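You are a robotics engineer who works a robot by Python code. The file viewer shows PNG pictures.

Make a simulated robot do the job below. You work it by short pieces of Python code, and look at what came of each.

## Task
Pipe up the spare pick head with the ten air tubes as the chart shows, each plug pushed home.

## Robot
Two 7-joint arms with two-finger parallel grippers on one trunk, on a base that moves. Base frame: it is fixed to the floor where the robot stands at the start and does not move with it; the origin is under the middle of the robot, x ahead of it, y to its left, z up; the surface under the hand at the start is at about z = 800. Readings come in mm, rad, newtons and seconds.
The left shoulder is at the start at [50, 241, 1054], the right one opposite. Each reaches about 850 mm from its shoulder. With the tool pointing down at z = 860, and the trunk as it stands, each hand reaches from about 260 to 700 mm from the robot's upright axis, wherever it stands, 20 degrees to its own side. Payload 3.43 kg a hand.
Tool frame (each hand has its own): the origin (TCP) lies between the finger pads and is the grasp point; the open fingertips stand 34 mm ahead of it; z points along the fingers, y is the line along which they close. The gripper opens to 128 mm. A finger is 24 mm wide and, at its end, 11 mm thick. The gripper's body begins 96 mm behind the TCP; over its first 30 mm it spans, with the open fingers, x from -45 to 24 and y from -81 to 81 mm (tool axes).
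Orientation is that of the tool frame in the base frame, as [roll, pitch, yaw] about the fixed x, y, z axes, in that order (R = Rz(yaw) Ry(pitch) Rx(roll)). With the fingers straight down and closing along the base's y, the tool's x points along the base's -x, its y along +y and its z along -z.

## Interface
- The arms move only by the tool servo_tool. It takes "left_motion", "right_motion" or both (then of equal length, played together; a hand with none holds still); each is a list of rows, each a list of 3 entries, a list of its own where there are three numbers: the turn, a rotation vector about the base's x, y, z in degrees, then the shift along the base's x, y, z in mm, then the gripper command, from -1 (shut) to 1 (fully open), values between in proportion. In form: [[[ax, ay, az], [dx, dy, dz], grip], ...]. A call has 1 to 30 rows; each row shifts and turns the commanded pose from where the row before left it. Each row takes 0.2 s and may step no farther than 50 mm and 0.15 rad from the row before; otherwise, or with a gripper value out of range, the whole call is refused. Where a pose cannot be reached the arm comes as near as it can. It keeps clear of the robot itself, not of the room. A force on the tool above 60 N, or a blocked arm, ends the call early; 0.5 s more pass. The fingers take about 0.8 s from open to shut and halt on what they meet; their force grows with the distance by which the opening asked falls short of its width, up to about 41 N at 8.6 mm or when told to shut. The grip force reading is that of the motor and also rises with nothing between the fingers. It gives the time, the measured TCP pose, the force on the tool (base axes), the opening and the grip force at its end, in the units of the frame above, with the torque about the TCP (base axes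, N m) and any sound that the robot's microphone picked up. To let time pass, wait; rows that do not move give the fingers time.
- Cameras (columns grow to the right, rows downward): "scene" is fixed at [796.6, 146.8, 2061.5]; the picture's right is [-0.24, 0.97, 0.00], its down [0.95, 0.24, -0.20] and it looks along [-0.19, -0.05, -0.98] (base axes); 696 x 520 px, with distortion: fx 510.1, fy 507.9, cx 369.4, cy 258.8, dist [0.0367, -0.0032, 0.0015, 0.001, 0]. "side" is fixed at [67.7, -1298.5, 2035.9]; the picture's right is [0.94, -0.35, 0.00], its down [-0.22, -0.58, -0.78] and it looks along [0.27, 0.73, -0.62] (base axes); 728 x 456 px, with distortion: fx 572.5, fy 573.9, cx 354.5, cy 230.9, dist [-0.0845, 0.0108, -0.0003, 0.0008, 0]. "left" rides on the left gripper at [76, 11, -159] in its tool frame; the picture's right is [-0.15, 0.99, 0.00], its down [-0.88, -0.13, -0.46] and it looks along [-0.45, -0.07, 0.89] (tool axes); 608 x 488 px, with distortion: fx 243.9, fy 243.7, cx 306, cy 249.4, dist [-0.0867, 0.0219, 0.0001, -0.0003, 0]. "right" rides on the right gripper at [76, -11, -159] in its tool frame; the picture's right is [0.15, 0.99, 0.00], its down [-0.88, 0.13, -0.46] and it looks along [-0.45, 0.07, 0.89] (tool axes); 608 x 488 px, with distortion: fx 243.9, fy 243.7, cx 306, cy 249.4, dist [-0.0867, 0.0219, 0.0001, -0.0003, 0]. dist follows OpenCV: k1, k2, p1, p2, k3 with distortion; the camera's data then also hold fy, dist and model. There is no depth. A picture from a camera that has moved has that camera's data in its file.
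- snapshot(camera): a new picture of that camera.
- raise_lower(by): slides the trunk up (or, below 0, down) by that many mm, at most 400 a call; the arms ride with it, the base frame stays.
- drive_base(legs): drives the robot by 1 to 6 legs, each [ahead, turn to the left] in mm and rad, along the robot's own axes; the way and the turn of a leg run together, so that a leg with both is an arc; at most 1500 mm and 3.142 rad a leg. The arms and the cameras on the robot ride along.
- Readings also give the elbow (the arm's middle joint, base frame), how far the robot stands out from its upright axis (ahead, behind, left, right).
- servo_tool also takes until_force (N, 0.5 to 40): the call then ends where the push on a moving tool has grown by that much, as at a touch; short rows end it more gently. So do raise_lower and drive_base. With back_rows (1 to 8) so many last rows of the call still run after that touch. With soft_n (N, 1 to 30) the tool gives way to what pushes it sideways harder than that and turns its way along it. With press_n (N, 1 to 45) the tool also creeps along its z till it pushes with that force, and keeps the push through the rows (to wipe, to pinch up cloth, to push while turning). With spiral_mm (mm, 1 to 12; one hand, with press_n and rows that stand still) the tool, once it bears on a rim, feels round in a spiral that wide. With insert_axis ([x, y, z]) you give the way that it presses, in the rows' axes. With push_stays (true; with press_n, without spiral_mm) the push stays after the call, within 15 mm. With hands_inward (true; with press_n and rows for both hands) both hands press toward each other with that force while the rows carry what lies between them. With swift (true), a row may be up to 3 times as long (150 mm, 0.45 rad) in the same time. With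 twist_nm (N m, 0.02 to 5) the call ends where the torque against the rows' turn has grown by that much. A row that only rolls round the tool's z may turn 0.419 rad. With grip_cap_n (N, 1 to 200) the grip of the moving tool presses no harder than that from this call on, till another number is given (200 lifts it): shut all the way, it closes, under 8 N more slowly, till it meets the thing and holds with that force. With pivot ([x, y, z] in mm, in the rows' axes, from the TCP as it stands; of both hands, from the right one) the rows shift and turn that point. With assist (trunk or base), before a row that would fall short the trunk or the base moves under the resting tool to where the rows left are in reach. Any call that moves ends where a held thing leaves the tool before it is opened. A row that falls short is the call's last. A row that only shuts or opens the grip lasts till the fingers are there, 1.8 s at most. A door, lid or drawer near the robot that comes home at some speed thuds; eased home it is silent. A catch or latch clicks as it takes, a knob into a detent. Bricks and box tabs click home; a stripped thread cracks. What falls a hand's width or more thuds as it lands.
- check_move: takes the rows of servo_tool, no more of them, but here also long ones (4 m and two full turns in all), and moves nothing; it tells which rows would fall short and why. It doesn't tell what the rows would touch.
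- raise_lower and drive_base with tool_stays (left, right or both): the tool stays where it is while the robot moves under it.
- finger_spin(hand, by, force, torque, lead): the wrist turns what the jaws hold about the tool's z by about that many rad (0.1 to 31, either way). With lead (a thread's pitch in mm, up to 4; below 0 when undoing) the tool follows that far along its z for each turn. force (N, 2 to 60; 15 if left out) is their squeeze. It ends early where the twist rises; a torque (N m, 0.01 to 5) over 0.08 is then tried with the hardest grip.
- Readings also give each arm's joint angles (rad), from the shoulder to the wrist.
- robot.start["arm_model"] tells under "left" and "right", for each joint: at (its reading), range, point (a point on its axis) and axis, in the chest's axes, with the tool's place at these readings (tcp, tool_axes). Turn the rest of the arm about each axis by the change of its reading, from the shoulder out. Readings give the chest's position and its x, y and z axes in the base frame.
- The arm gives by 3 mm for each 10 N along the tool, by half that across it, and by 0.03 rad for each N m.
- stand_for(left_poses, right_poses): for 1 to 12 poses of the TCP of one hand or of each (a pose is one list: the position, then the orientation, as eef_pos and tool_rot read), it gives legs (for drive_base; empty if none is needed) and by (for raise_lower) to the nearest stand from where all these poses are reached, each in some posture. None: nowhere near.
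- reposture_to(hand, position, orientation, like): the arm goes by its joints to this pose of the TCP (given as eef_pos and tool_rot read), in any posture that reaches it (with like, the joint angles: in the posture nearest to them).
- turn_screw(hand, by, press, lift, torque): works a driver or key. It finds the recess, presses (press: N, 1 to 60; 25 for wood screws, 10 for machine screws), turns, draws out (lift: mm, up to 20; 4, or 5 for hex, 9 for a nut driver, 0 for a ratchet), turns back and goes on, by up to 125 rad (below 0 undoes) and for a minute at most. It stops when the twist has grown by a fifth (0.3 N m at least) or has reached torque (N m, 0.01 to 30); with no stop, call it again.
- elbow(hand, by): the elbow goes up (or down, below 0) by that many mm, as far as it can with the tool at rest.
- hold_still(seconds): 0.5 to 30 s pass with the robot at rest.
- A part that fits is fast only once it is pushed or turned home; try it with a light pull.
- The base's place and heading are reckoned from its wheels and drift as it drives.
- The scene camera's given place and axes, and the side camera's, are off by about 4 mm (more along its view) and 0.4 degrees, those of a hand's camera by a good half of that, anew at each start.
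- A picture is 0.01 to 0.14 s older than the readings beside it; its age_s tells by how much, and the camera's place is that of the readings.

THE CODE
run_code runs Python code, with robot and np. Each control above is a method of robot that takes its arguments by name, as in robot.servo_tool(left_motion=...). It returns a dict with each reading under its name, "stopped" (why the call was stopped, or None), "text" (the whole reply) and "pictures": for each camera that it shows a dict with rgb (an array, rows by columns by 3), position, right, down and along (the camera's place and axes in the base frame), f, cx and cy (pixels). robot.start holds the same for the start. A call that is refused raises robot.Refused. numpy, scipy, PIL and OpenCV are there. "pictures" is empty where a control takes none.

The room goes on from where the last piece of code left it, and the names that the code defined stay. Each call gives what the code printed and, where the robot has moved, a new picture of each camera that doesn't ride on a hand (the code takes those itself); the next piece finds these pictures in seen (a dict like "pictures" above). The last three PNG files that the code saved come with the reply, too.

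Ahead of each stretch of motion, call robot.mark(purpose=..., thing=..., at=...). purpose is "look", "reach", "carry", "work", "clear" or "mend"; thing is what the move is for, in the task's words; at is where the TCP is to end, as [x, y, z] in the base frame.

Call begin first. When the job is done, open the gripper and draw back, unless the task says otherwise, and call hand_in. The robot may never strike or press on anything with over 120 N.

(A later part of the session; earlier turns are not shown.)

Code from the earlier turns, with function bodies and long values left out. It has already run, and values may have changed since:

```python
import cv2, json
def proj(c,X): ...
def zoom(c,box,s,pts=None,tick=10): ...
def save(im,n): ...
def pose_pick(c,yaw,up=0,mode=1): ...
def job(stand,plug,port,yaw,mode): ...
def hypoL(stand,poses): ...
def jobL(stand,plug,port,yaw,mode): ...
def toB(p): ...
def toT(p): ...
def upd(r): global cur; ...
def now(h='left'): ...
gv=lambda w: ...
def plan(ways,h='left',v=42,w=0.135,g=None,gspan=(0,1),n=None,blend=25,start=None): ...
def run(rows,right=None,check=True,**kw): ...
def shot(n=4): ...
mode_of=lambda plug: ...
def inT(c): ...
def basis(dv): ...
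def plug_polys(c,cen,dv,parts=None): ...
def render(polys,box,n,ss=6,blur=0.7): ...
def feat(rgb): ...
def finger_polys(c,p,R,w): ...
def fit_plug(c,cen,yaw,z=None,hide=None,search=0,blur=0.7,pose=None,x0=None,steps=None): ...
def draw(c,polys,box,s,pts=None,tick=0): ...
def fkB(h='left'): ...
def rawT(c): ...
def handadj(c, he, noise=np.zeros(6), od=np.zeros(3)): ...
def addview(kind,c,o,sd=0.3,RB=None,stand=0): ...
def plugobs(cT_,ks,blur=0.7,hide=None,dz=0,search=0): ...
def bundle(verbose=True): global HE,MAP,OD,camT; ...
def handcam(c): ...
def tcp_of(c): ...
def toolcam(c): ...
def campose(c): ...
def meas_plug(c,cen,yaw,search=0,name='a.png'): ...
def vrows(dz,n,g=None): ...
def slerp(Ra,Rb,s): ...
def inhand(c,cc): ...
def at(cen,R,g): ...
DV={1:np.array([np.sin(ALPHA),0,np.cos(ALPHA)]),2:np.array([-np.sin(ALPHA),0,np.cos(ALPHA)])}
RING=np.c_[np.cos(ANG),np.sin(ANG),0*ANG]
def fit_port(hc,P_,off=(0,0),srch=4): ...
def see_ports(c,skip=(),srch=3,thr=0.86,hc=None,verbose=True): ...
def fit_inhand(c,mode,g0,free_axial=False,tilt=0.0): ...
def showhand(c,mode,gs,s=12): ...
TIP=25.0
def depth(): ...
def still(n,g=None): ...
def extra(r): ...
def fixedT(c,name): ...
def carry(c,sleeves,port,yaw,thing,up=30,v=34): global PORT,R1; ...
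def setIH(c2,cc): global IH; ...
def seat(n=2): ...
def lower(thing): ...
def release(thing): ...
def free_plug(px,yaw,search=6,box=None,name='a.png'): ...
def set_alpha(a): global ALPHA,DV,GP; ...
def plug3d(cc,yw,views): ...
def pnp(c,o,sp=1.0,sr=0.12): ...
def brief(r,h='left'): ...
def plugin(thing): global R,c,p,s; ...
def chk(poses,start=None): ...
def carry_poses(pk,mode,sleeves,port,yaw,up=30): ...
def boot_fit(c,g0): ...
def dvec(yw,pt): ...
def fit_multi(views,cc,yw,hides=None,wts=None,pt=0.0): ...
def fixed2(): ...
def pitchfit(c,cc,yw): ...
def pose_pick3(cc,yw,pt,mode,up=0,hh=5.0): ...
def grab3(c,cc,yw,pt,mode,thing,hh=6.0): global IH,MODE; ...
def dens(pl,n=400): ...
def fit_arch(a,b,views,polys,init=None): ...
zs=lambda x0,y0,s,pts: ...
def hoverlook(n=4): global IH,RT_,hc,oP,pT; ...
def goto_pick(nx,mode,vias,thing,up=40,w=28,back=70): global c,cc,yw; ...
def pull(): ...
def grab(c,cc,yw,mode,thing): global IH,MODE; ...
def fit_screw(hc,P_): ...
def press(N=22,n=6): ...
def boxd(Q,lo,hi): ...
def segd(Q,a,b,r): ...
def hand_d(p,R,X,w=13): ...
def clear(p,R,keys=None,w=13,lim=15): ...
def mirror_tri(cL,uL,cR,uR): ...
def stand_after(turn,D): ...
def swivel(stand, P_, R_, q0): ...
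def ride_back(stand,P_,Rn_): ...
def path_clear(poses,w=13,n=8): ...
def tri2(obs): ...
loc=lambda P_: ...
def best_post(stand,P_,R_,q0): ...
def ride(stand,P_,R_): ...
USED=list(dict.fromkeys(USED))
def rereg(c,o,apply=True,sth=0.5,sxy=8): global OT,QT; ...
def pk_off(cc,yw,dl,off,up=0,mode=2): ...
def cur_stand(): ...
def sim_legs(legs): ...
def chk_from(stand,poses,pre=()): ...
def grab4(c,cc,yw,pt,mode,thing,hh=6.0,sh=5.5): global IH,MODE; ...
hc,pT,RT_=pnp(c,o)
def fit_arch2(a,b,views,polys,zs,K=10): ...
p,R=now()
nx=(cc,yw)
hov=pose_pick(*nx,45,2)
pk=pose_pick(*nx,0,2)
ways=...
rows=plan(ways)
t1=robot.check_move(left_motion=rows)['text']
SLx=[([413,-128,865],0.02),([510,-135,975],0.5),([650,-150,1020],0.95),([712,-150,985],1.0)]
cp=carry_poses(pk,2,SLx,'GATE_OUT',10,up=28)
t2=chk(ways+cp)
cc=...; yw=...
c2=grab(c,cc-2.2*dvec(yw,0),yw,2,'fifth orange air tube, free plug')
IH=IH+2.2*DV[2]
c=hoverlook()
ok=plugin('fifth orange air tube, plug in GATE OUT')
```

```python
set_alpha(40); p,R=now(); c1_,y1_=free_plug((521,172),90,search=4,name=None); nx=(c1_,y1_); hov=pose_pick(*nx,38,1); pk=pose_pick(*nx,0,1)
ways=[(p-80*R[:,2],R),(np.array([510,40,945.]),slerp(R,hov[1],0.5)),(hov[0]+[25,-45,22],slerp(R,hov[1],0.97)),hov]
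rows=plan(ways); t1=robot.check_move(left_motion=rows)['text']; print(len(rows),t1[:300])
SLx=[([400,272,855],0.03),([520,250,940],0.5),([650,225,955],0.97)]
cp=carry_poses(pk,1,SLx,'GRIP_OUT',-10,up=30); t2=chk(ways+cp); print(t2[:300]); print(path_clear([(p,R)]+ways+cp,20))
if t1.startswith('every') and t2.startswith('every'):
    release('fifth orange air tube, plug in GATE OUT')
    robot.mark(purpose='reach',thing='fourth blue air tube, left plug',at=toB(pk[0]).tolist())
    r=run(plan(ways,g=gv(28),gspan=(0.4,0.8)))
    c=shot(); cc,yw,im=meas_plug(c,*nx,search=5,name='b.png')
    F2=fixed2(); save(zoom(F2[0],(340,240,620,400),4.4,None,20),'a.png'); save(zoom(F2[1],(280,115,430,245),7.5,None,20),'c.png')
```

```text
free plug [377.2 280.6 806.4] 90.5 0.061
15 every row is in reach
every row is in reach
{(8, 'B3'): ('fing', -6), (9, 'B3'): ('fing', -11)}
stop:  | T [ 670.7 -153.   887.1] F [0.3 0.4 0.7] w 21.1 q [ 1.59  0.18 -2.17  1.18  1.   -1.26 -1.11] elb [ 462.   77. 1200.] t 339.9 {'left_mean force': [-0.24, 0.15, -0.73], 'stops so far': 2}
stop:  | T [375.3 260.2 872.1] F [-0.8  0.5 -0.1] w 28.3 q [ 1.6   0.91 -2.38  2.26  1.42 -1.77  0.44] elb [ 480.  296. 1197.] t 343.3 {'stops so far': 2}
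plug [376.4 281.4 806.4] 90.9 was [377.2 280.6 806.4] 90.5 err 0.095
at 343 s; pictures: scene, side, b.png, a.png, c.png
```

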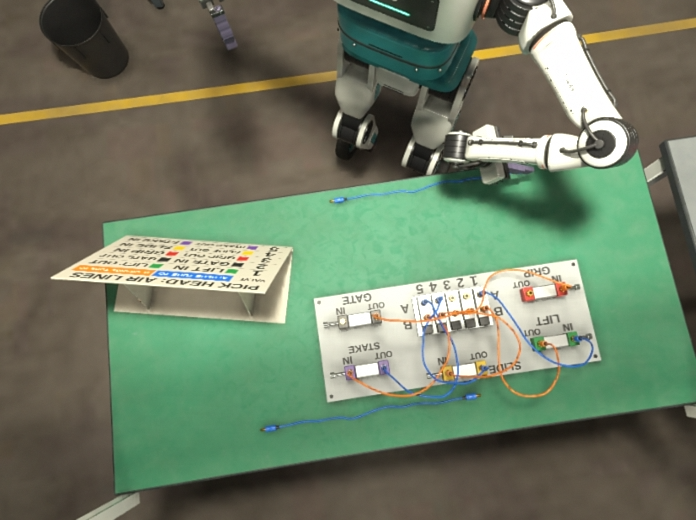

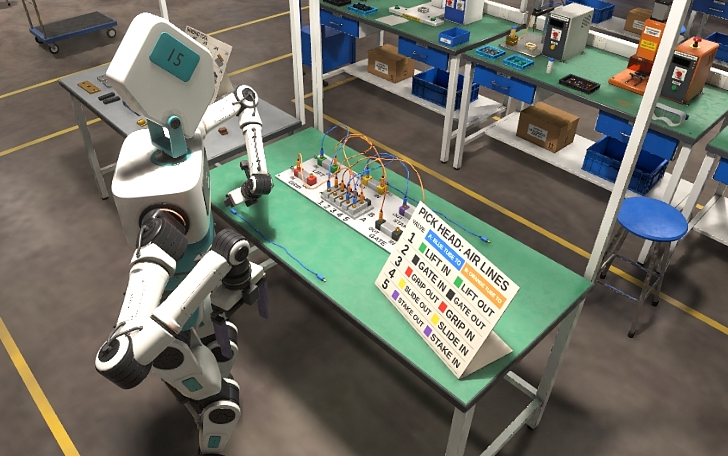

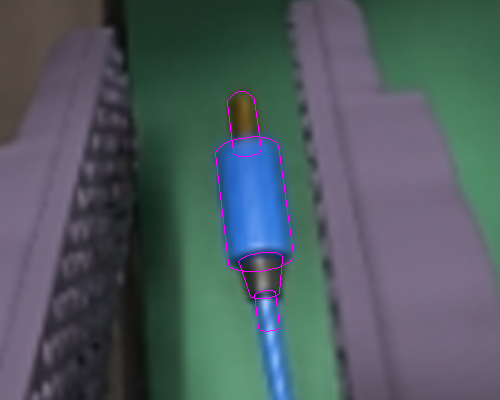

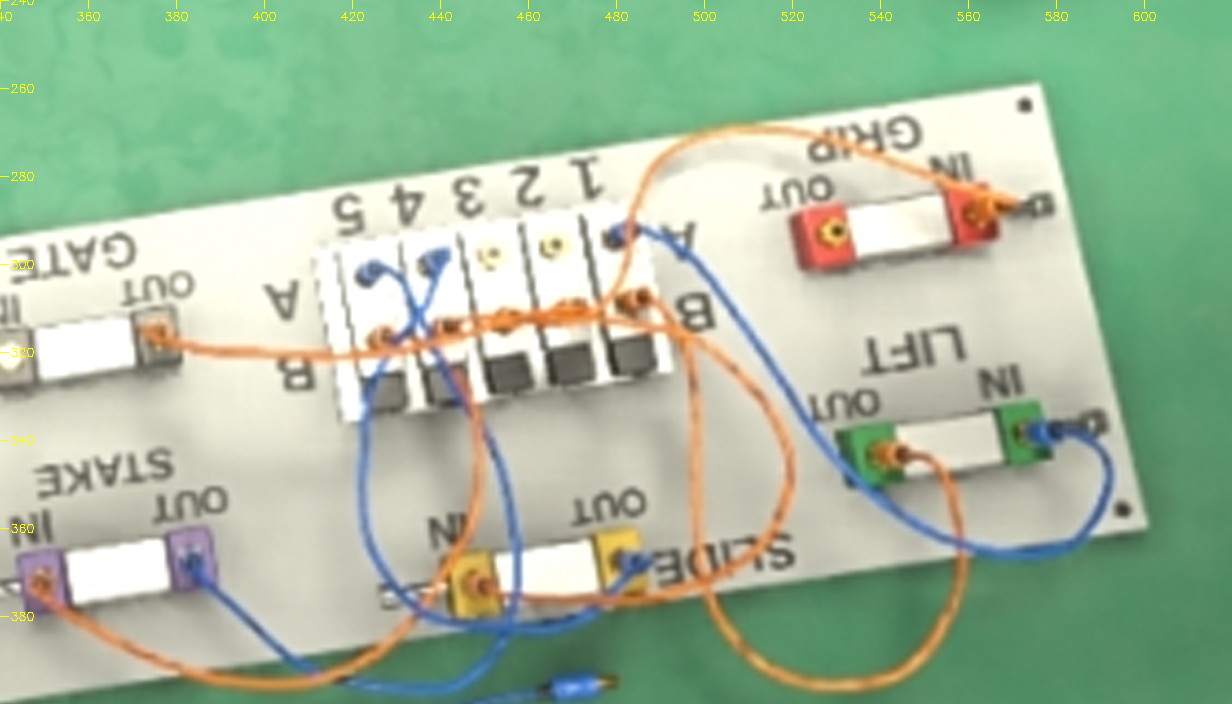

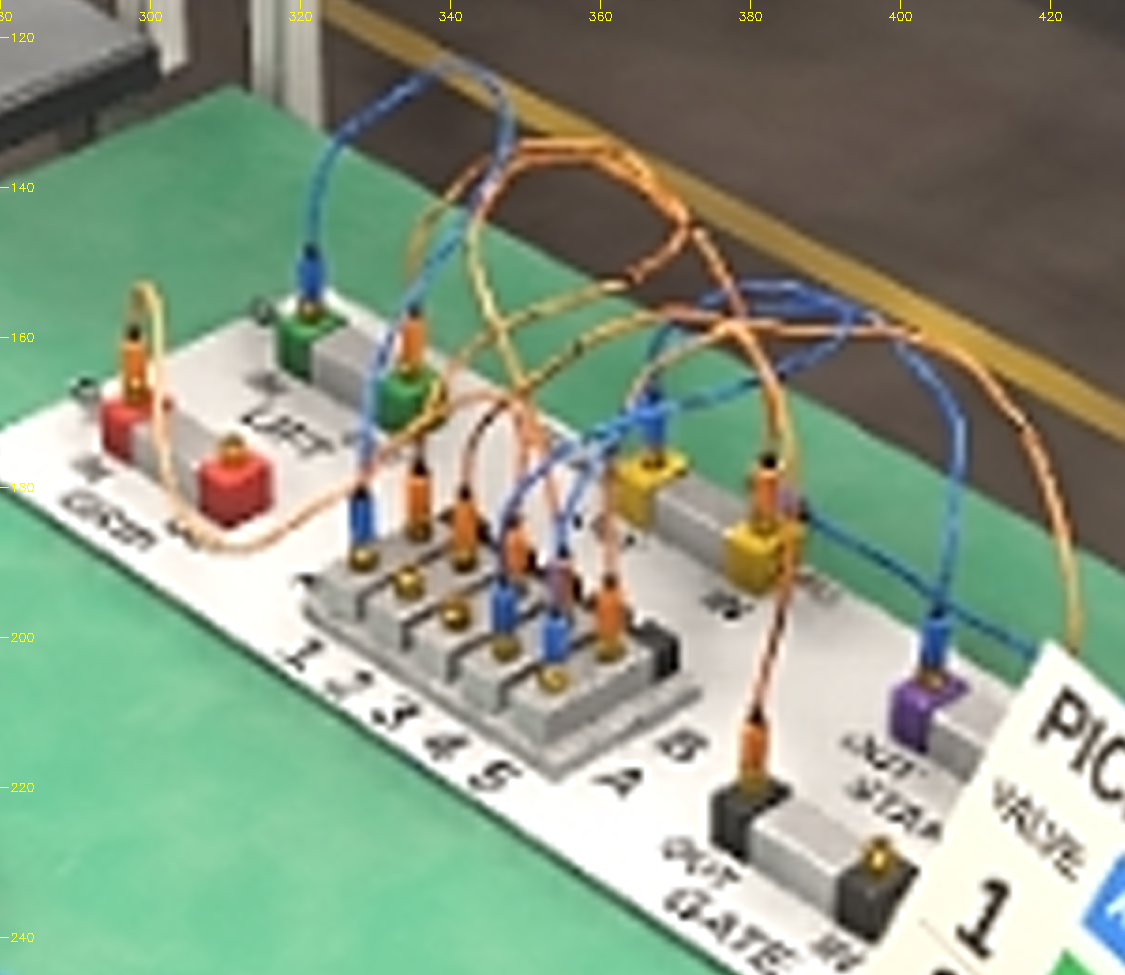

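```python
c2=grab(c,cc-1.5*dvec(yw,0),yw,1,'fourth blue air tube, left plug'); print(IH)
SLx=[([400,272,855],0.03),([520,250,945],0.5),([650,226,965],0.97),([698,223,950],1.0)]
r=carry(c2,SLx,'GRIP_OUT',-10,'fourth blue air tube, plug to GRIP OUT',up=28)
c=hoverlook()
```

```text
stop:  | T [376.8 258.2 831.5] F [-0.7 -0.4 -0.3] w 28.3 q [ 1.45  0.88 -2.34  2.15  1.34 -1.73  0.42] elb [ 479.  288. 1169.] t 344.5 {'stops so far': 2}
stop:  | T [377.3 258.8 831.2] F [-0.4  0.3 -0.3] w 11.1 q [ 1.45  0.88 -2.34  2.14  1.34 -1.73  0.42] elb [ 482.  287. 1167.] t 345.4 {'stops so far': 2}
dz -1.7 hh 4.7 sh 2.61
[-5.74  0.   33.72]
stop:  | T [670.8 225.7 913.5] F [-0.4 -0.3 -0.6] w 11.2 q [ 1.88  1.67 -2.25  2.02  0.72 -0.83  1.13] elb [ 342.  475. 1191.] t 350.0 {'stops so far': 2}
['A3', 'GATE_IN']
pnp n 2 tool shift [0.47 1.   0.3 ] rot [ 0.02 -0.02 -0.08] rms px 0.17
tip - port [-0.61 -0.01 12.42] axis [ 0.  0. -1.]
at 350 s; pictures: scene, side, a.png
```

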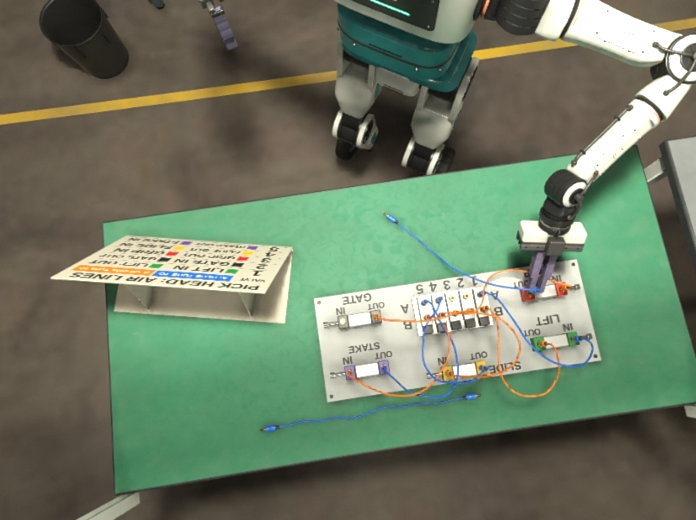

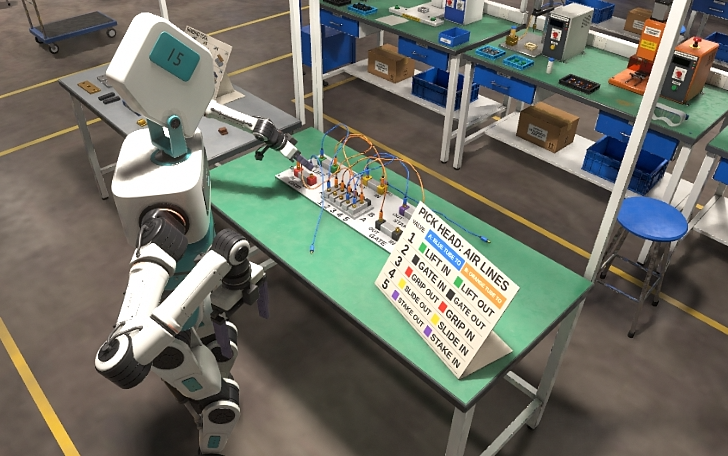

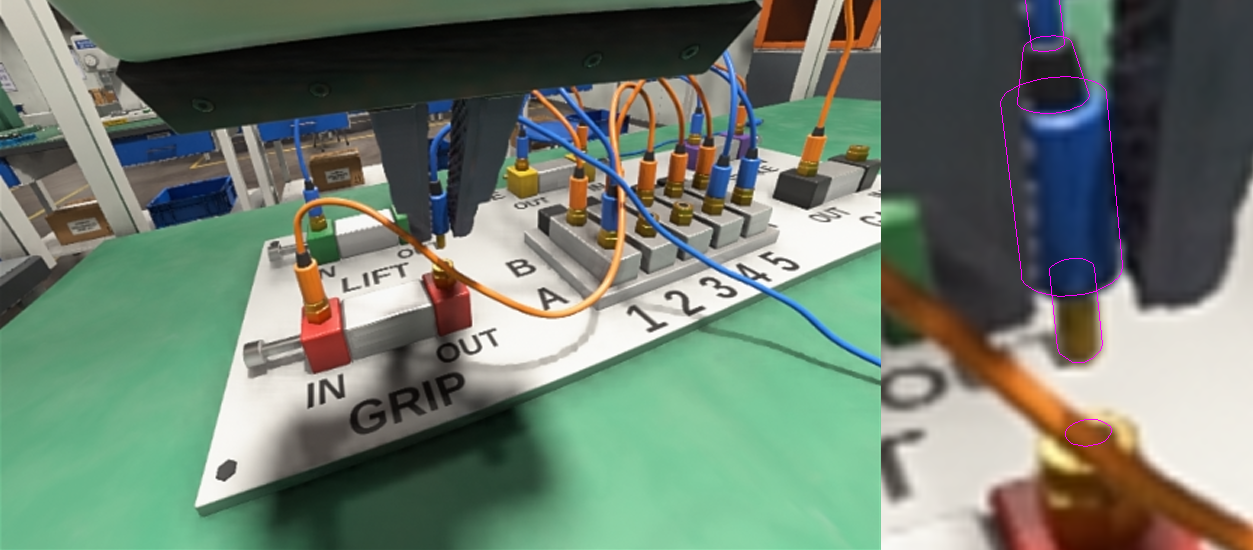

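```python
def dark(c,u,hw=8):
    x0,y0=int(round(u[0]))-hw,int(round(u[1]))-hw; I=c['rgb'][y0:y0+2*hw+1,x0:x0+2*hw+1].astype(float).mean(-1); bg=np.percentile(I,75); lo=I.min()
    W=np.clip((bg-I)/(bg-lo)*1.6-0.3,0,1); n_,lab=cv2.connectedComponents((W>0).astype(np.uint8)); W=W*(lab==lab[np.unravel_index(I.argmin(),I.shape)])
    yy,xx=np.mgrid[:2*hw+1,:2*hw+1]; return np.array([x0+(W*xx).sum()/W.sum(),y0+(W*yy).sum()/W.sum()])
o=dict(oP); u=proj(hc,MAP['sNL'])[0]; o['sNL']=dark(c,u,10); print(u,o['sNL'])
hc,pT,RT_=pnp(c,o); print('tip - port',(pT+RT_@(IH+TIP*DV[MODE])-MAP[PORT]).round(2))
u=proj(hc,MAP[PORT])[0]; box=(int(u[0])-20,int(u[1])-25,int(u[0])+20,int(u[1])+30)
a=draw(hc,[proj(hc,MAP[PORT]+RING*3.1),proj(hc,MAP[PORT]+RING*7.0)]+[h for _,_,h in plug_polys(hc,pT+RT_@IH,RT_@DV[MODE])],box,12)
u=proj(hc,MAP['A3'])[0]; box=(int(u[0])-20,int(u[1])-25,int(u[0])+20,int(u[1])+30)
b=draw(hc,[proj(hc,MAP['A3']+RING*3.1),proj(hc,MAP['A3']+RING*7.0)],box,12)
u=o['sNL']; box=(int(u[0])-20,int(u[1])-25,int(u[0])+20,int(u[1])+30); e=zoom(c,box,12,np.array([u,proj(hc,MAP['sNL'])[0]]),0)
save(np.hstack([a,b,e])[::-1,::-1],'a.png')
```

```text
[450.66  58.99] [450.93  55.29]
pnp n 3 tool shift [1.76 0.42 1.03] rot [ 0.17 -0.08 -0.25] rms px 0.33
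tip - port [ 0.72 -0.54 13.17]
at 350 s; pictures: a.png
```

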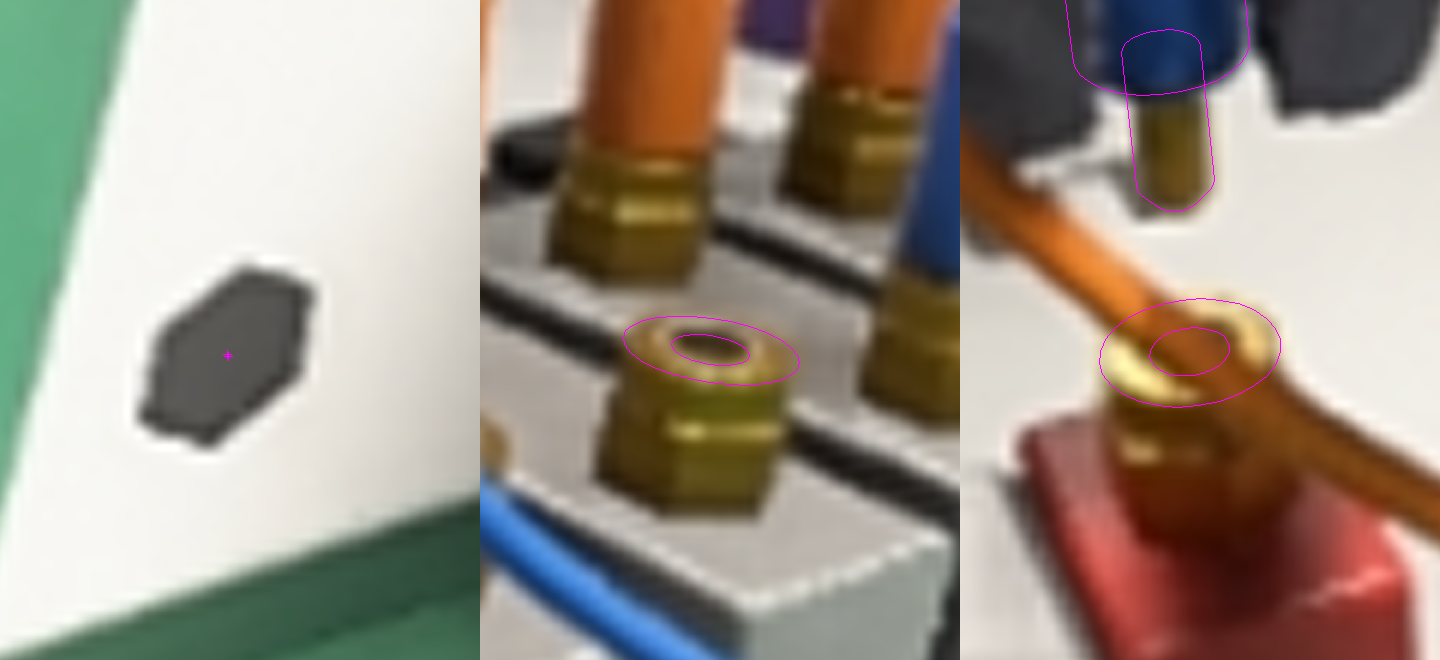

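```python
EXTRA=['sNL']
def see_all(c,skip):
    o=see_ports(c,skip=skip,verbose=False); h_=handcam(c)
    for k in EXTRA:
        u=proj(h_,MAP[k])[0]
        if 12<u[0]<595 and 12<u[1]<300: o[k]=dark(c,u,int(np.clip(2500/np.linalg.norm(MAP[k]-h_['position']),4,11)))
    return o
def seat(n=2):
    c=shot(n); o=see_all(c,USED+[PORT]); hc_,p,R=pnp(c,o); s=p+R@IH-MAP[PORT]; print('sleeve - port',s.round(2)); return s,p,R,c
ok=plugin('fourth blue air tube, plug in GRIP OUT'); print(ok)
save(zoom(c,(0,0,608,380),1.8,None,0)[::-1,::-1],'b.png')
cc,yw=free_plug((391,218),-135,search=8,box=(360,180,580,330))
```

```text
stop: stopped in row 11 (left hand): the force on the tool changed by as muc | T [671.1 225.3 893.8] F [ 0.3 -0.3  0. ] w 11.5 q [ 1.84  1.64 -2.29  1.99  0.63 -0.78  1.24] elb [ 349.  472. 1192.] t 352.9 {'stops so far': 2}
pnp n 2 tool shift [ 0.52 -0.1  -0.14] rot [ 0.4  -0.02 -0.22] rms px 0.11
sleeve - port [ 0.48 -0.19 17.74]
stop:  | T [669.9 225.9 887.9] F [-3.   1.4 22. ] w 11.5 q [ 1.81  1.62 -2.3   1.98  0.56 -0.75  1.31] elb [ 355.  467. 1195.] t 354.4 {'left_mean force': [-3.14, -0.67, 13.93], 'heard': 'snap', 'stops so far': 2}
pnp n 2 tool shift [1.69 0.18 1.77] rot [ 0.39 -0.07 -0.17] rms px 0.11
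sleeve - port [ 0.33 -0.31 12.36]
stop:  | T [670.6 225.7 887. ] F [-0.6 -1.2  1. ] w 11.5 q [ 1.82  1.62 -2.28  1.98  0.62 -0.77  1.27] elb [ 355.  467. 1195.] t 355.1 {'stops so far': 2}
stop:  | T [670.9 225.8 887.1] F [ 0.2 -3.3 -3.5] w 11.5 q [ 1.81  1.62 -2.28  1.98  0.63 -0.77  1.25] elb [ 355.  467. 1195.] t 356.5 {'left_mean force': [2.74, -2.48, -3.39], 'stops so far': 2}
pnp n 2 tool shift [ 1.27 -0.16  0.93] rot [ 0.34 -0.06 -0.25] rms px 0.11
sleeve - port [ 0.87 -0.26 12.41]
heard snap pull -3.5 collet 17.7 pressed 12.4 pulled 12.4
True
free plug [453.2 -69.8 806.4] -135.0 0.066
at 357 s; pictures: scene, side, b.png, a.png
```

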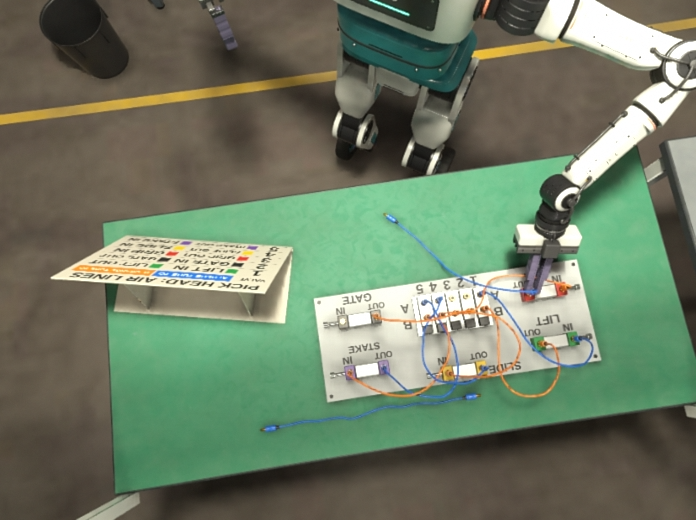

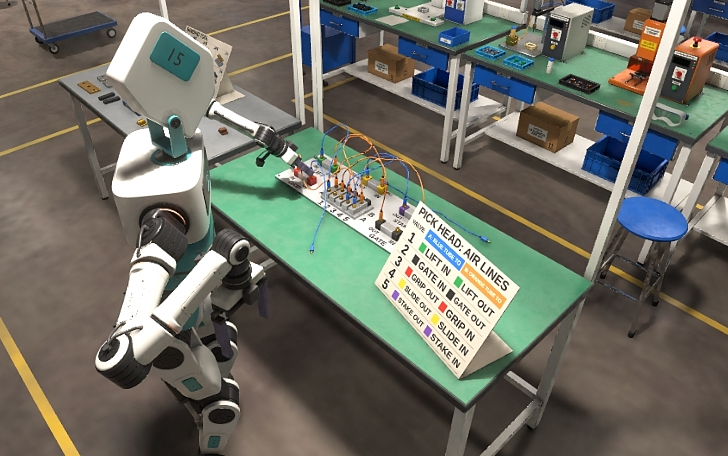

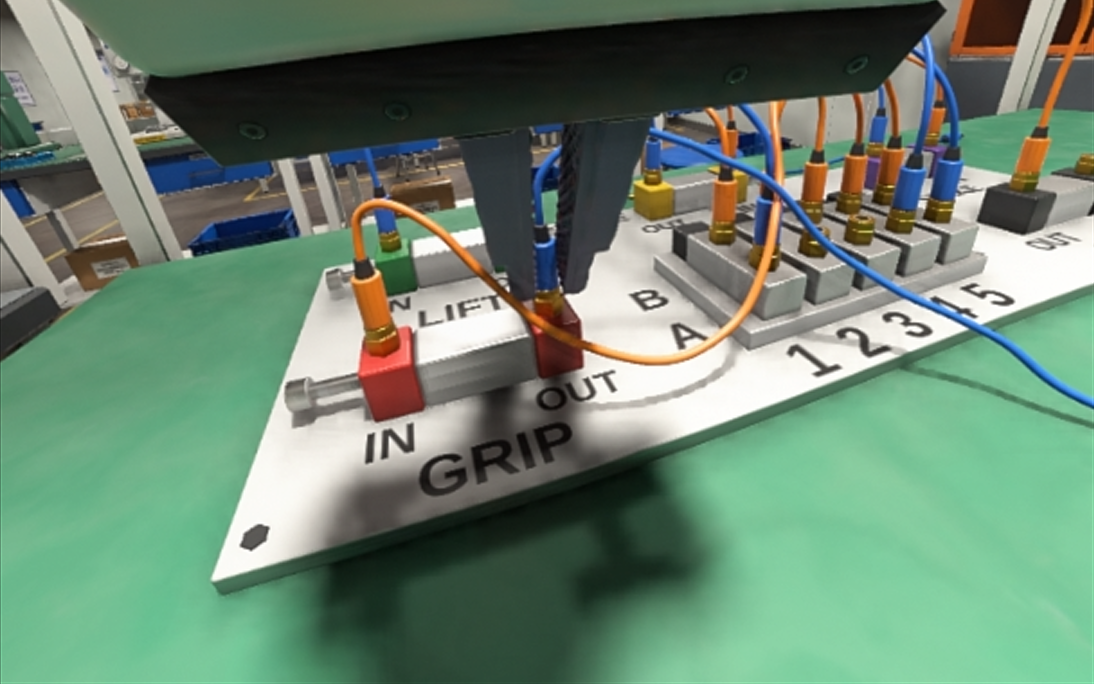

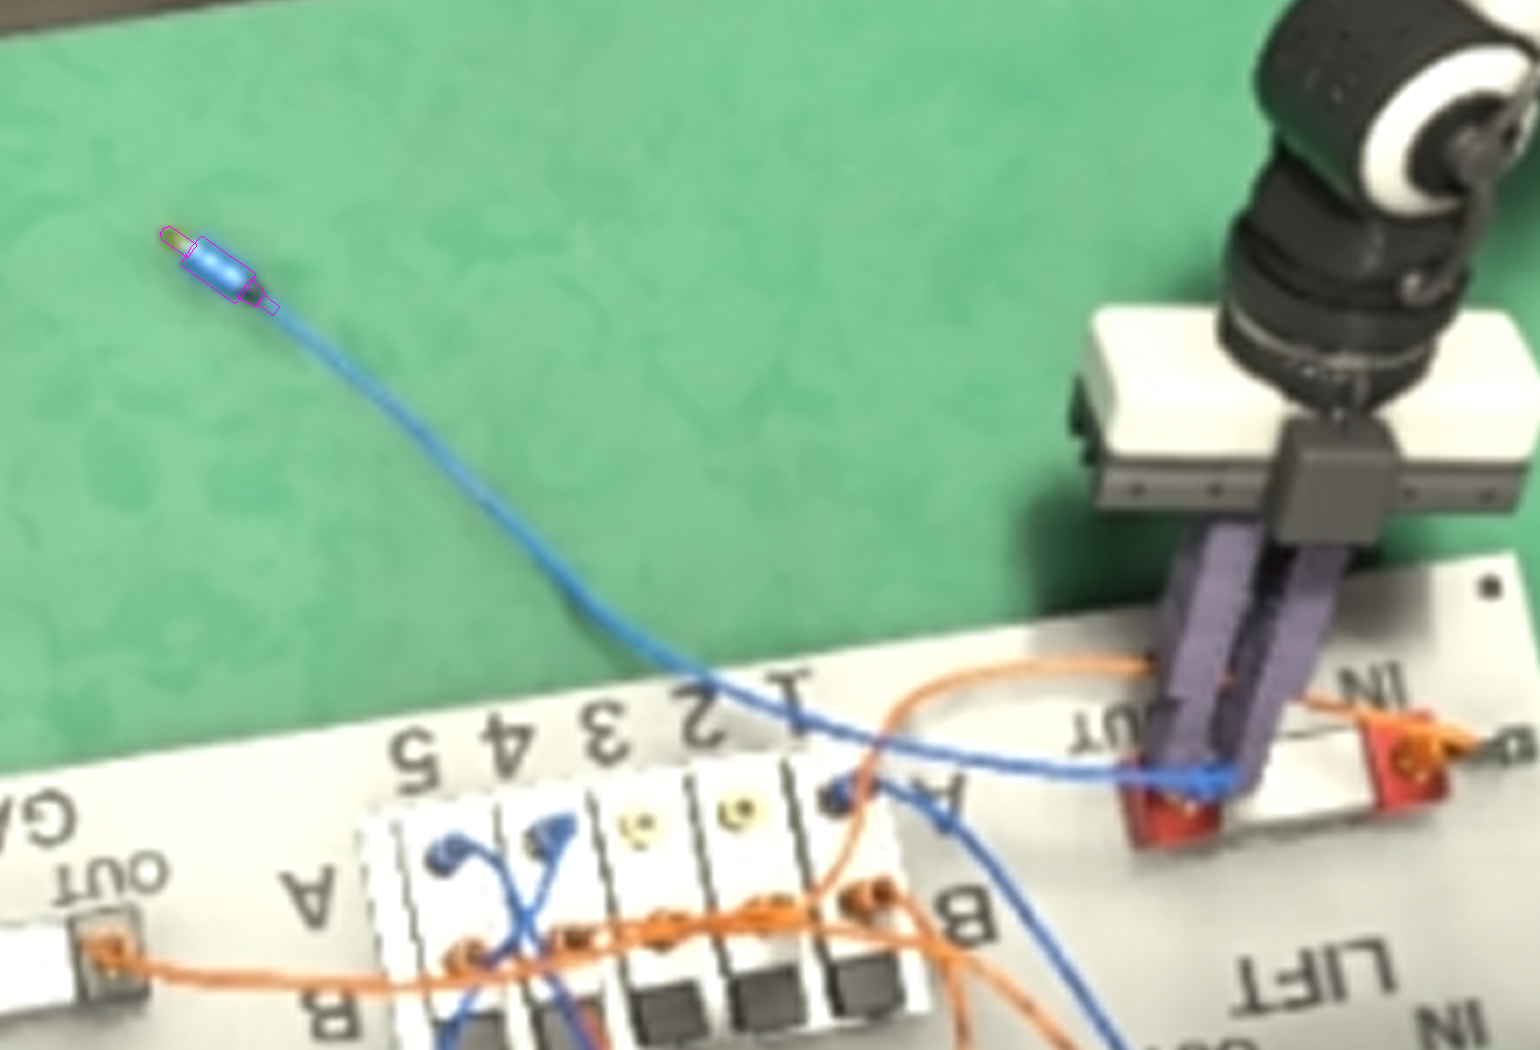

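```python
set_alpha(45); p,R=now(); nx=(cc,yw); hov=pose_pick(*nx,45,2); pk=pose_pick(*nx,0,2)
ways=[(p-80*R[:,2],R),(np.array([565,140,985.]),slerp(R,hov[1],0.35)),(np.array([500,0,955.]),slerp(R,hov[1],0.8)),(hov[0]+[0,0,35],hov[1]),hov]
rows=plan(ways); t1=robot.check_move(left_motion=rows)['text']; print(len(rows),t1[:300])
SLx=[([461,-62,865],0.02),([535,-15,975],0.5),([640,32,1025],0.95),([680,38,990],1.0)]
cp=carry_poses(pk,2,SLx,'A3',0,up=28); t2=chk(ways+cp); print(t2[:300]); print(path_clear([(p,R)]+ways+cp,20))
if t1.startswith('every') and t2.startswith('every'):
    release('fourth blue air tube, plug in GRIP OUT')
    robot.mark(purpose='reach',thing='fourth blue air tube, free plug',at=toB(pk[0]).tolist())
    r=run(plan(ways,g=gv(28),gspan=(0.4,0.8)))
    c=shot(); cc,yw,im=meas_plug(c,*nx,search=12,name='b.png'); pitchfit(c,cc,yw); save(zoom(c,(0,0,608,330),2,None,50),'a.png')
```

```text
20 every row is in reach
every row is in reach
{(0, 'B3'): ('fing', -13)}
stop:  | T [670.7 226.  887. ] F [0.4 0.7 0.1] w 21.1 q [ 1.81  1.62 -2.28  1.98  0.63 -0.77  1.26] elb [ 355.  467. 1195.] t 357.7 {'left_mean force': [0.27, -0.16, 0.26], 'stops so far': 2}
stop:  | T [466.  -54.2 880.3] F [-0.3  0.5 -0.1] w 28.2 q [ 1.46  0.97 -1.93  1.6   2.39 -0.95 -1.62] elb [ 476.  313. 1178.] t 362.3 {'stops so far': 2}
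plug [451.4 -71.3 806.4] -134.7 was [453.2 -69.8 806.4] -135.0 err 0.103
pitch fit [451.4 -71.4 806.6] [-134.5   -1. ] 0.101
at 362 s; pictures: scene, side, b.png, a.png
```

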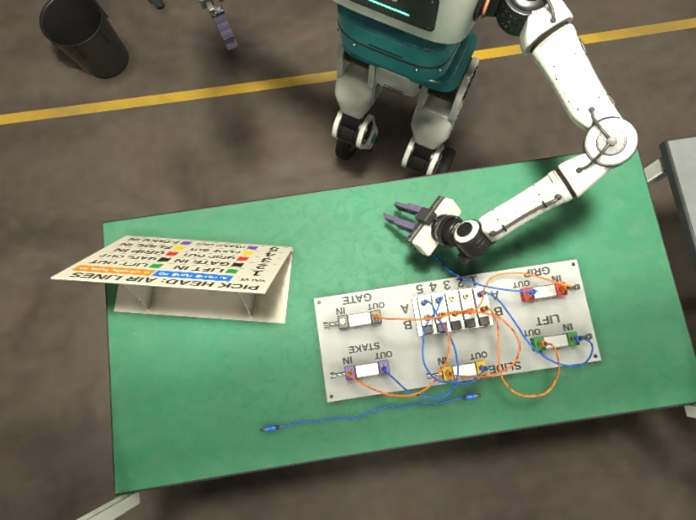

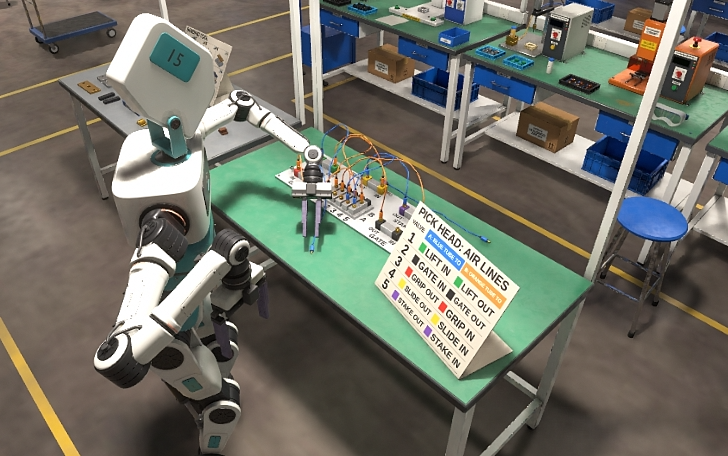

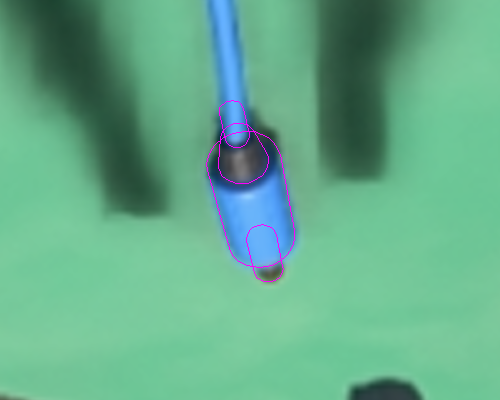

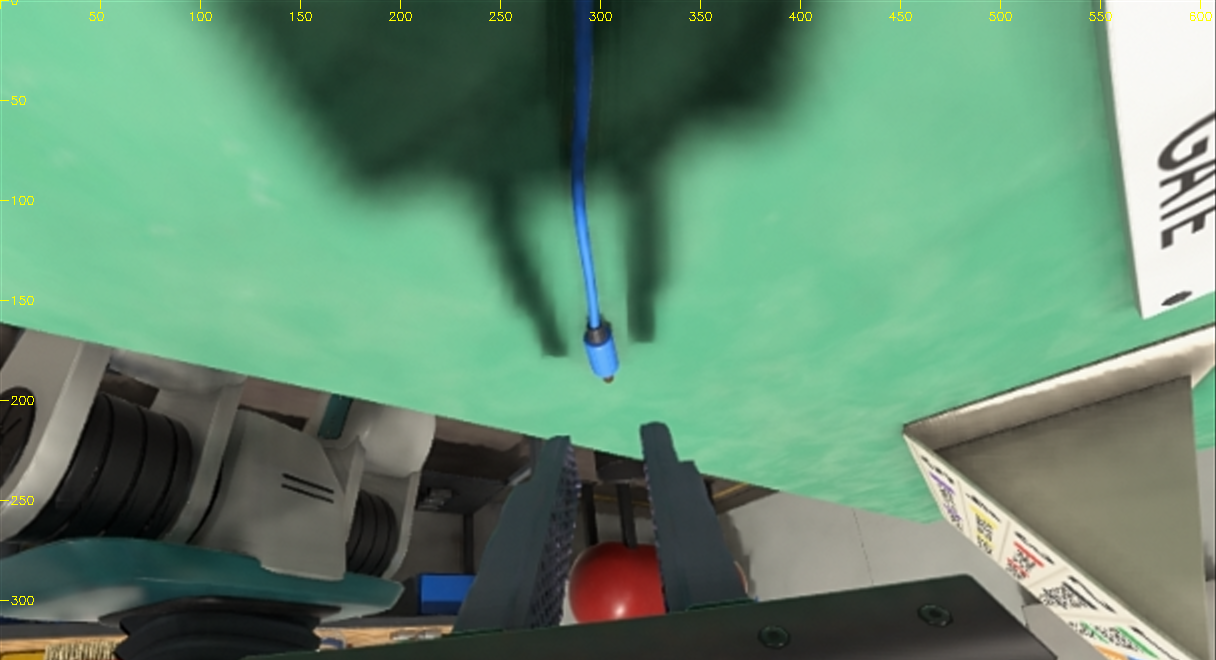

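```python
c2=grab(c,cc-1.8*dvec(yw,0),yw,2,'fourth blue air tube, free plug'); IH=IH+1.8*DV[2]; print(IH)
r=carry(c2,SLx,'A3',0,'fourth blue air tube, plug to valve 3 A',up=28)
EXTRA=[]; c=hoverlook()
```

```text
stop:  | T [465.6 -56.3 833. ] F [0.5 0.3 0.7] w 28.2 q [ 1.35  0.91 -1.93  1.5   2.42 -0.9  -1.71] elb [ 475.  297. 1155.] t 363.7 {'stops so far': 2}
stop:  | T [465.6 -56.7 833. ] F [-0.6  0.5  0.1] w 11.1 q [ 1.35  0.91 -1.93  1.5   2.41 -0.9  -1.7 ] elb [ 475.  297. 1155.] t 364.4 {'stops so far': 2}
dz -1.1 hh 5.73 sh 3.59
[ 4.23  0.   33.86]
stop:  | T [656.1  36.1 919.7] F [-0.8 -0.4 -0.6] w 11.0 q [ 1.69  0.94 -2.13  1.96  0.62 -1.27 -1.21] elb [ 476.  307. 1223.] t 368.8 {'stops so far': 2}
['GATE_IN']
pnp n 1 tool shift [-0.19  0.71 -0.64] rot [0.07 0.02 0.  ] rms px 0.04
boot fit 0.96 1.0 0.0
tip - port [ 2.28  0.25 17.98] axis [-0. -0. -1.]
at 369 s; pictures: scene, side, a.png
```

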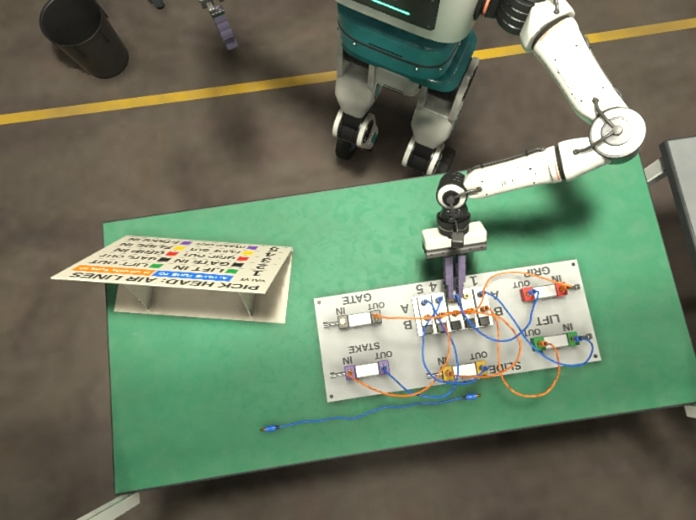

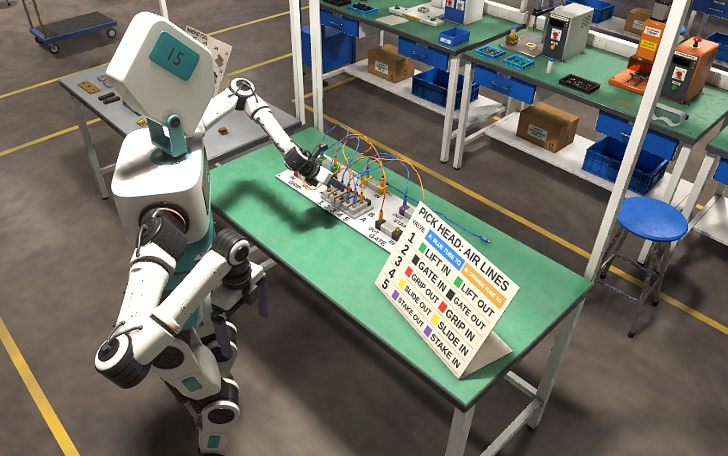

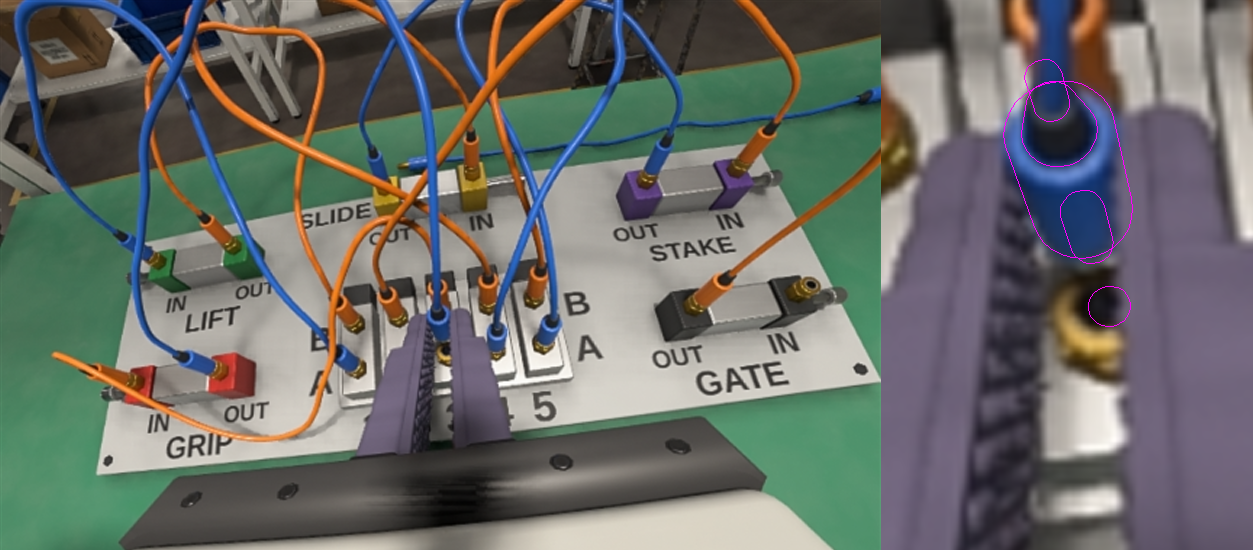

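```python
def hoverlook(n=4,fit=True):
    global hc,pT,RT_,oP,IH
    c=shot(n); oP=see_all(c,USED); print(list(oP)); hc,pT,RT_=pnp(c,oP)
    if MODE==2 and fit: IH=boot_fit(c,IH)
    print('tip - port',(pT+RT_@(IH+TIP*DV[MODE])-MAP[PORT]).round(2),'axis',(RT_@DV[MODE]).round(3))
    a=zoom(c,(0,0,608,380),1.45,np.array([oP[k] for k in oP]),0); u=proj(hc,pT+RT_@IH)[0]; box=(int(u[0])-27,int(u[1])-(52 if MODE==1 else 25),int(u[0])+27,int(u[1])+(28 if MODE==1 else 55))
    b=draw(hc,[h for _,_,h in plug_polys(hc,pT+RT_@IH,RT_@DV[MODE])]+[proj(hc,MAP[PORT]+RING*3.1),proj(hc,MAP[PORT]+RING*7)],box,552/80)
    if MODE==1: a=a[::-1,::-1]; b=b[::-1,::-1]
    save(np.hstack([a[:550],b[:550]]),'a.png'); return c
EXTRA=['sNL','sNR']; c=hoverlook()
```

```text
['GATE_IN', 'sNR']
pnp n 2 tool shift [-0.09  0.3  -1.  ] rot [-0.02  0.04  0.1 ] rms px 0.58
boot fit 0.96 0.0 0.0
tip - port [ 2.36 -0.17 17.61] axis [-0. -0. -1.]
at 369 s; pictures: a.png
```

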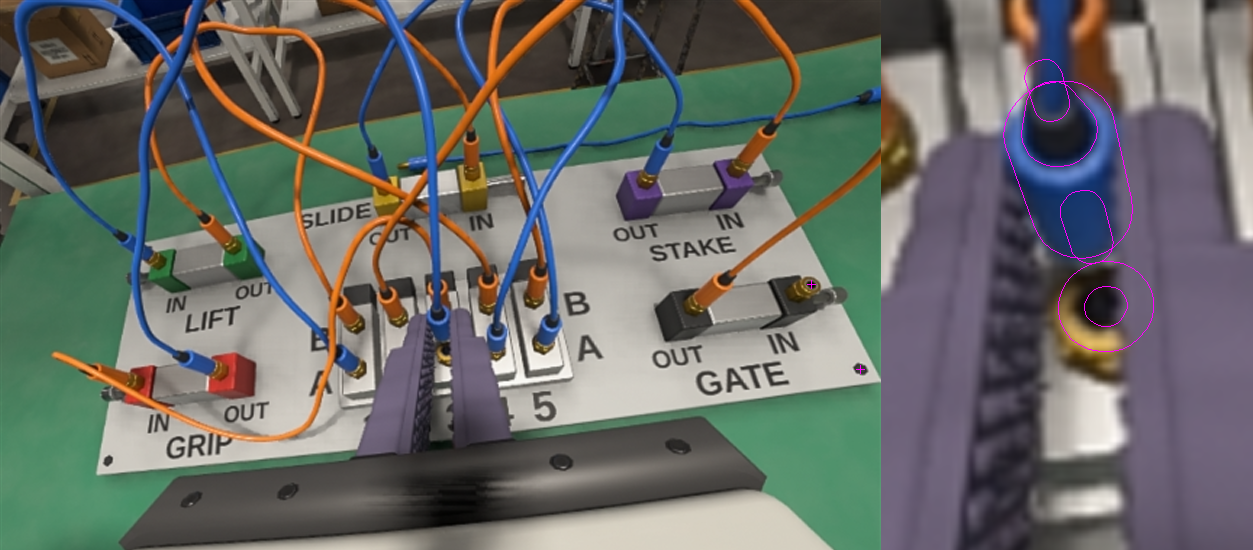

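```python
def see_all(c,skip):
    o=see_ports(c,skip=skip,verbose=False); h_=handcam(c)
    for k in EXTRA:
        u=proj(h_,MAP[k])[0]
        if 9<u[0]<599 and 12<u[1]<304-(u[0]-306)*0.12: o[k]=dark(c,u,int(np.clip(2500/np.linalg.norm(MAP[k]-h_['position']),4,11)))
    return o
c=hoverlook()
```

```text
['GATE_IN', 'sNL', 'sNR']
drop GATE_IN 1.0
pnp n 2 tool shift [ 1.06  0.19 -0.21] rot [ 0.03 -0.05 -0.05] rms px 0.04
boot fit 0.96 0.0 0.0
tip - port [ 3.58 -0.32 18.44] axis [-0. -0. -1.]
at 369 s; pictures: a.png
```

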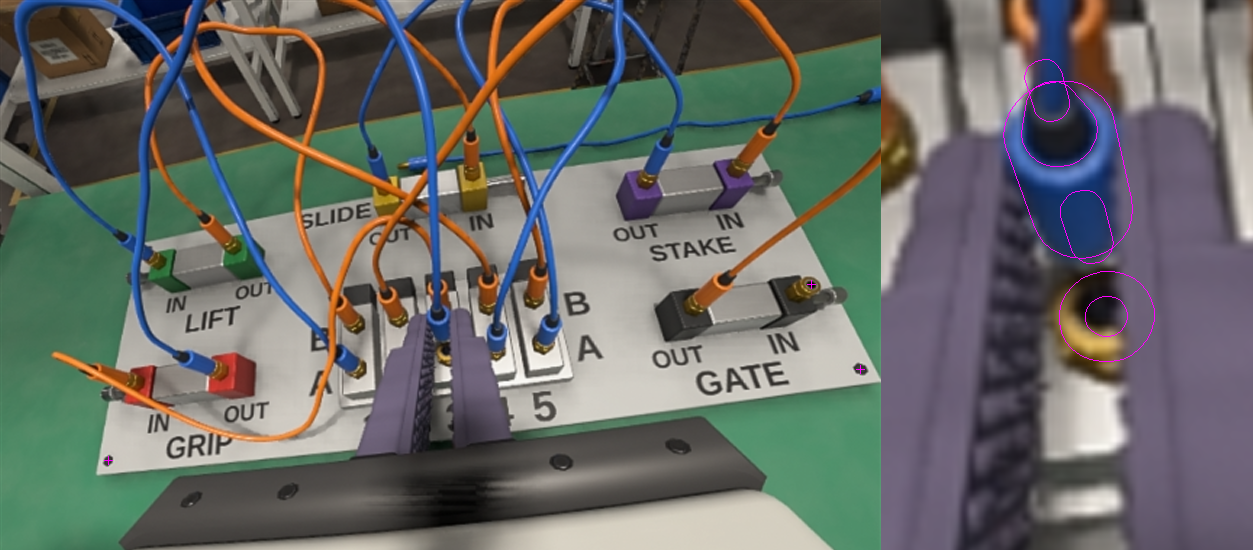

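```python
u=proj(hc,pT+RT_@IH)[0]; ub=np.array([int(u[0])-27+(1101-881)/6.9,int(u[1])-25+304/6.9]); print(ub,proj(hc,MAP[PORT])[0])
o=dict(oP); o[PORT]=ub; MAP['_p']=MAP[PORT]; o['_p']=ub; o.pop('sNL')
hc,pT,RT_=pnp(c,o); print('tip - port',(pT+RT_@(IH+TIP*DV[MODE])-MAP[PORT]).round(2),proj(hc,MAP[PORT])[0]-ub)
ok=plugin('fourth blue air tube, plug in valve 3 A'); print(ok)
save(zoom(c,(0,0,608,380),1.8,None,0),'b.png')
```

```text
[307.88 241.06] [308.63 242.76]
pnp n 4 tool shift [-0.16 -0.24 -1.71] rot [-0.05  0.05  0.13] rms px 0.36
tip - port [ 2.28 -0.73 16.9 ] [0.02 0.01]
stop: stopped in row 12 (left hand): the force on the tool changed by as muc | T [652.9  34.8 895.6] F [ 2.8 -0.6 -0.2] w 11.3 q [ 1.62  0.92 -2.15  1.94  0.55 -1.27 -1.16] elb [ 480.  296. 1212.] t 371.6 {'stops so far': 2}
pnp n 3 tool shift [ 0.34 -0.82 -0.72] rot [ 0.26 -0.    0.01] rms px 0.47
sleeve - port [-0.28 -0.73 18.55]
stop:  | T [651.8  36.5 891. ] F [-1.3  5.3 21.3] w 11.3 q [ 1.6   0.91 -2.15  1.93  0.51 -1.28 -1.13] elb [ 479.  296. 1201.] t 373.0 {'left_mean force': [-0.73, 3.8, 12.83], 'heard': 'snap', 'stops so far': 2}
pnp n 3 tool shift [ 0.19 -0.02  0.6 ] rot [ 0.25 -0.02 -0.1 ] rms px 0.37
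sleeve - port [-0.47 -0.69 13.27]
stop:  | T [653.7  36.6 892.1] F [1.3 1.1 3.2] w 11.3 q [ 1.61  0.92 -2.14  1.94  0.53 -1.26 -1.15] elb [ 480.  297. 1205.] t 373.7 {'stops so far': 2}
stop:  | T [653.9  36.8 892.3] F [ 4.6  0.4 -2.5] w 11.3 q [ 1.61  0.92 -2.14  1.94  0.54 -1.26 -1.16] elb [ 480.  299. 1204.] t 375.2 {'left_mean force': [4.42, 1.64, -4.01], 'stops so far': 2}
pnp n 3 tool shift [ 0.95 -0.37  0.22] rot [ 0.18 -0.04 -0.02] rms px 0.35
sleeve - port [-0.08 -0.48 13.26]
heard snap pull -2.5 collet 18.6 pressed 13.3 pulled 13.3
True
at 375 s; pictures: scene, side, b.png
```

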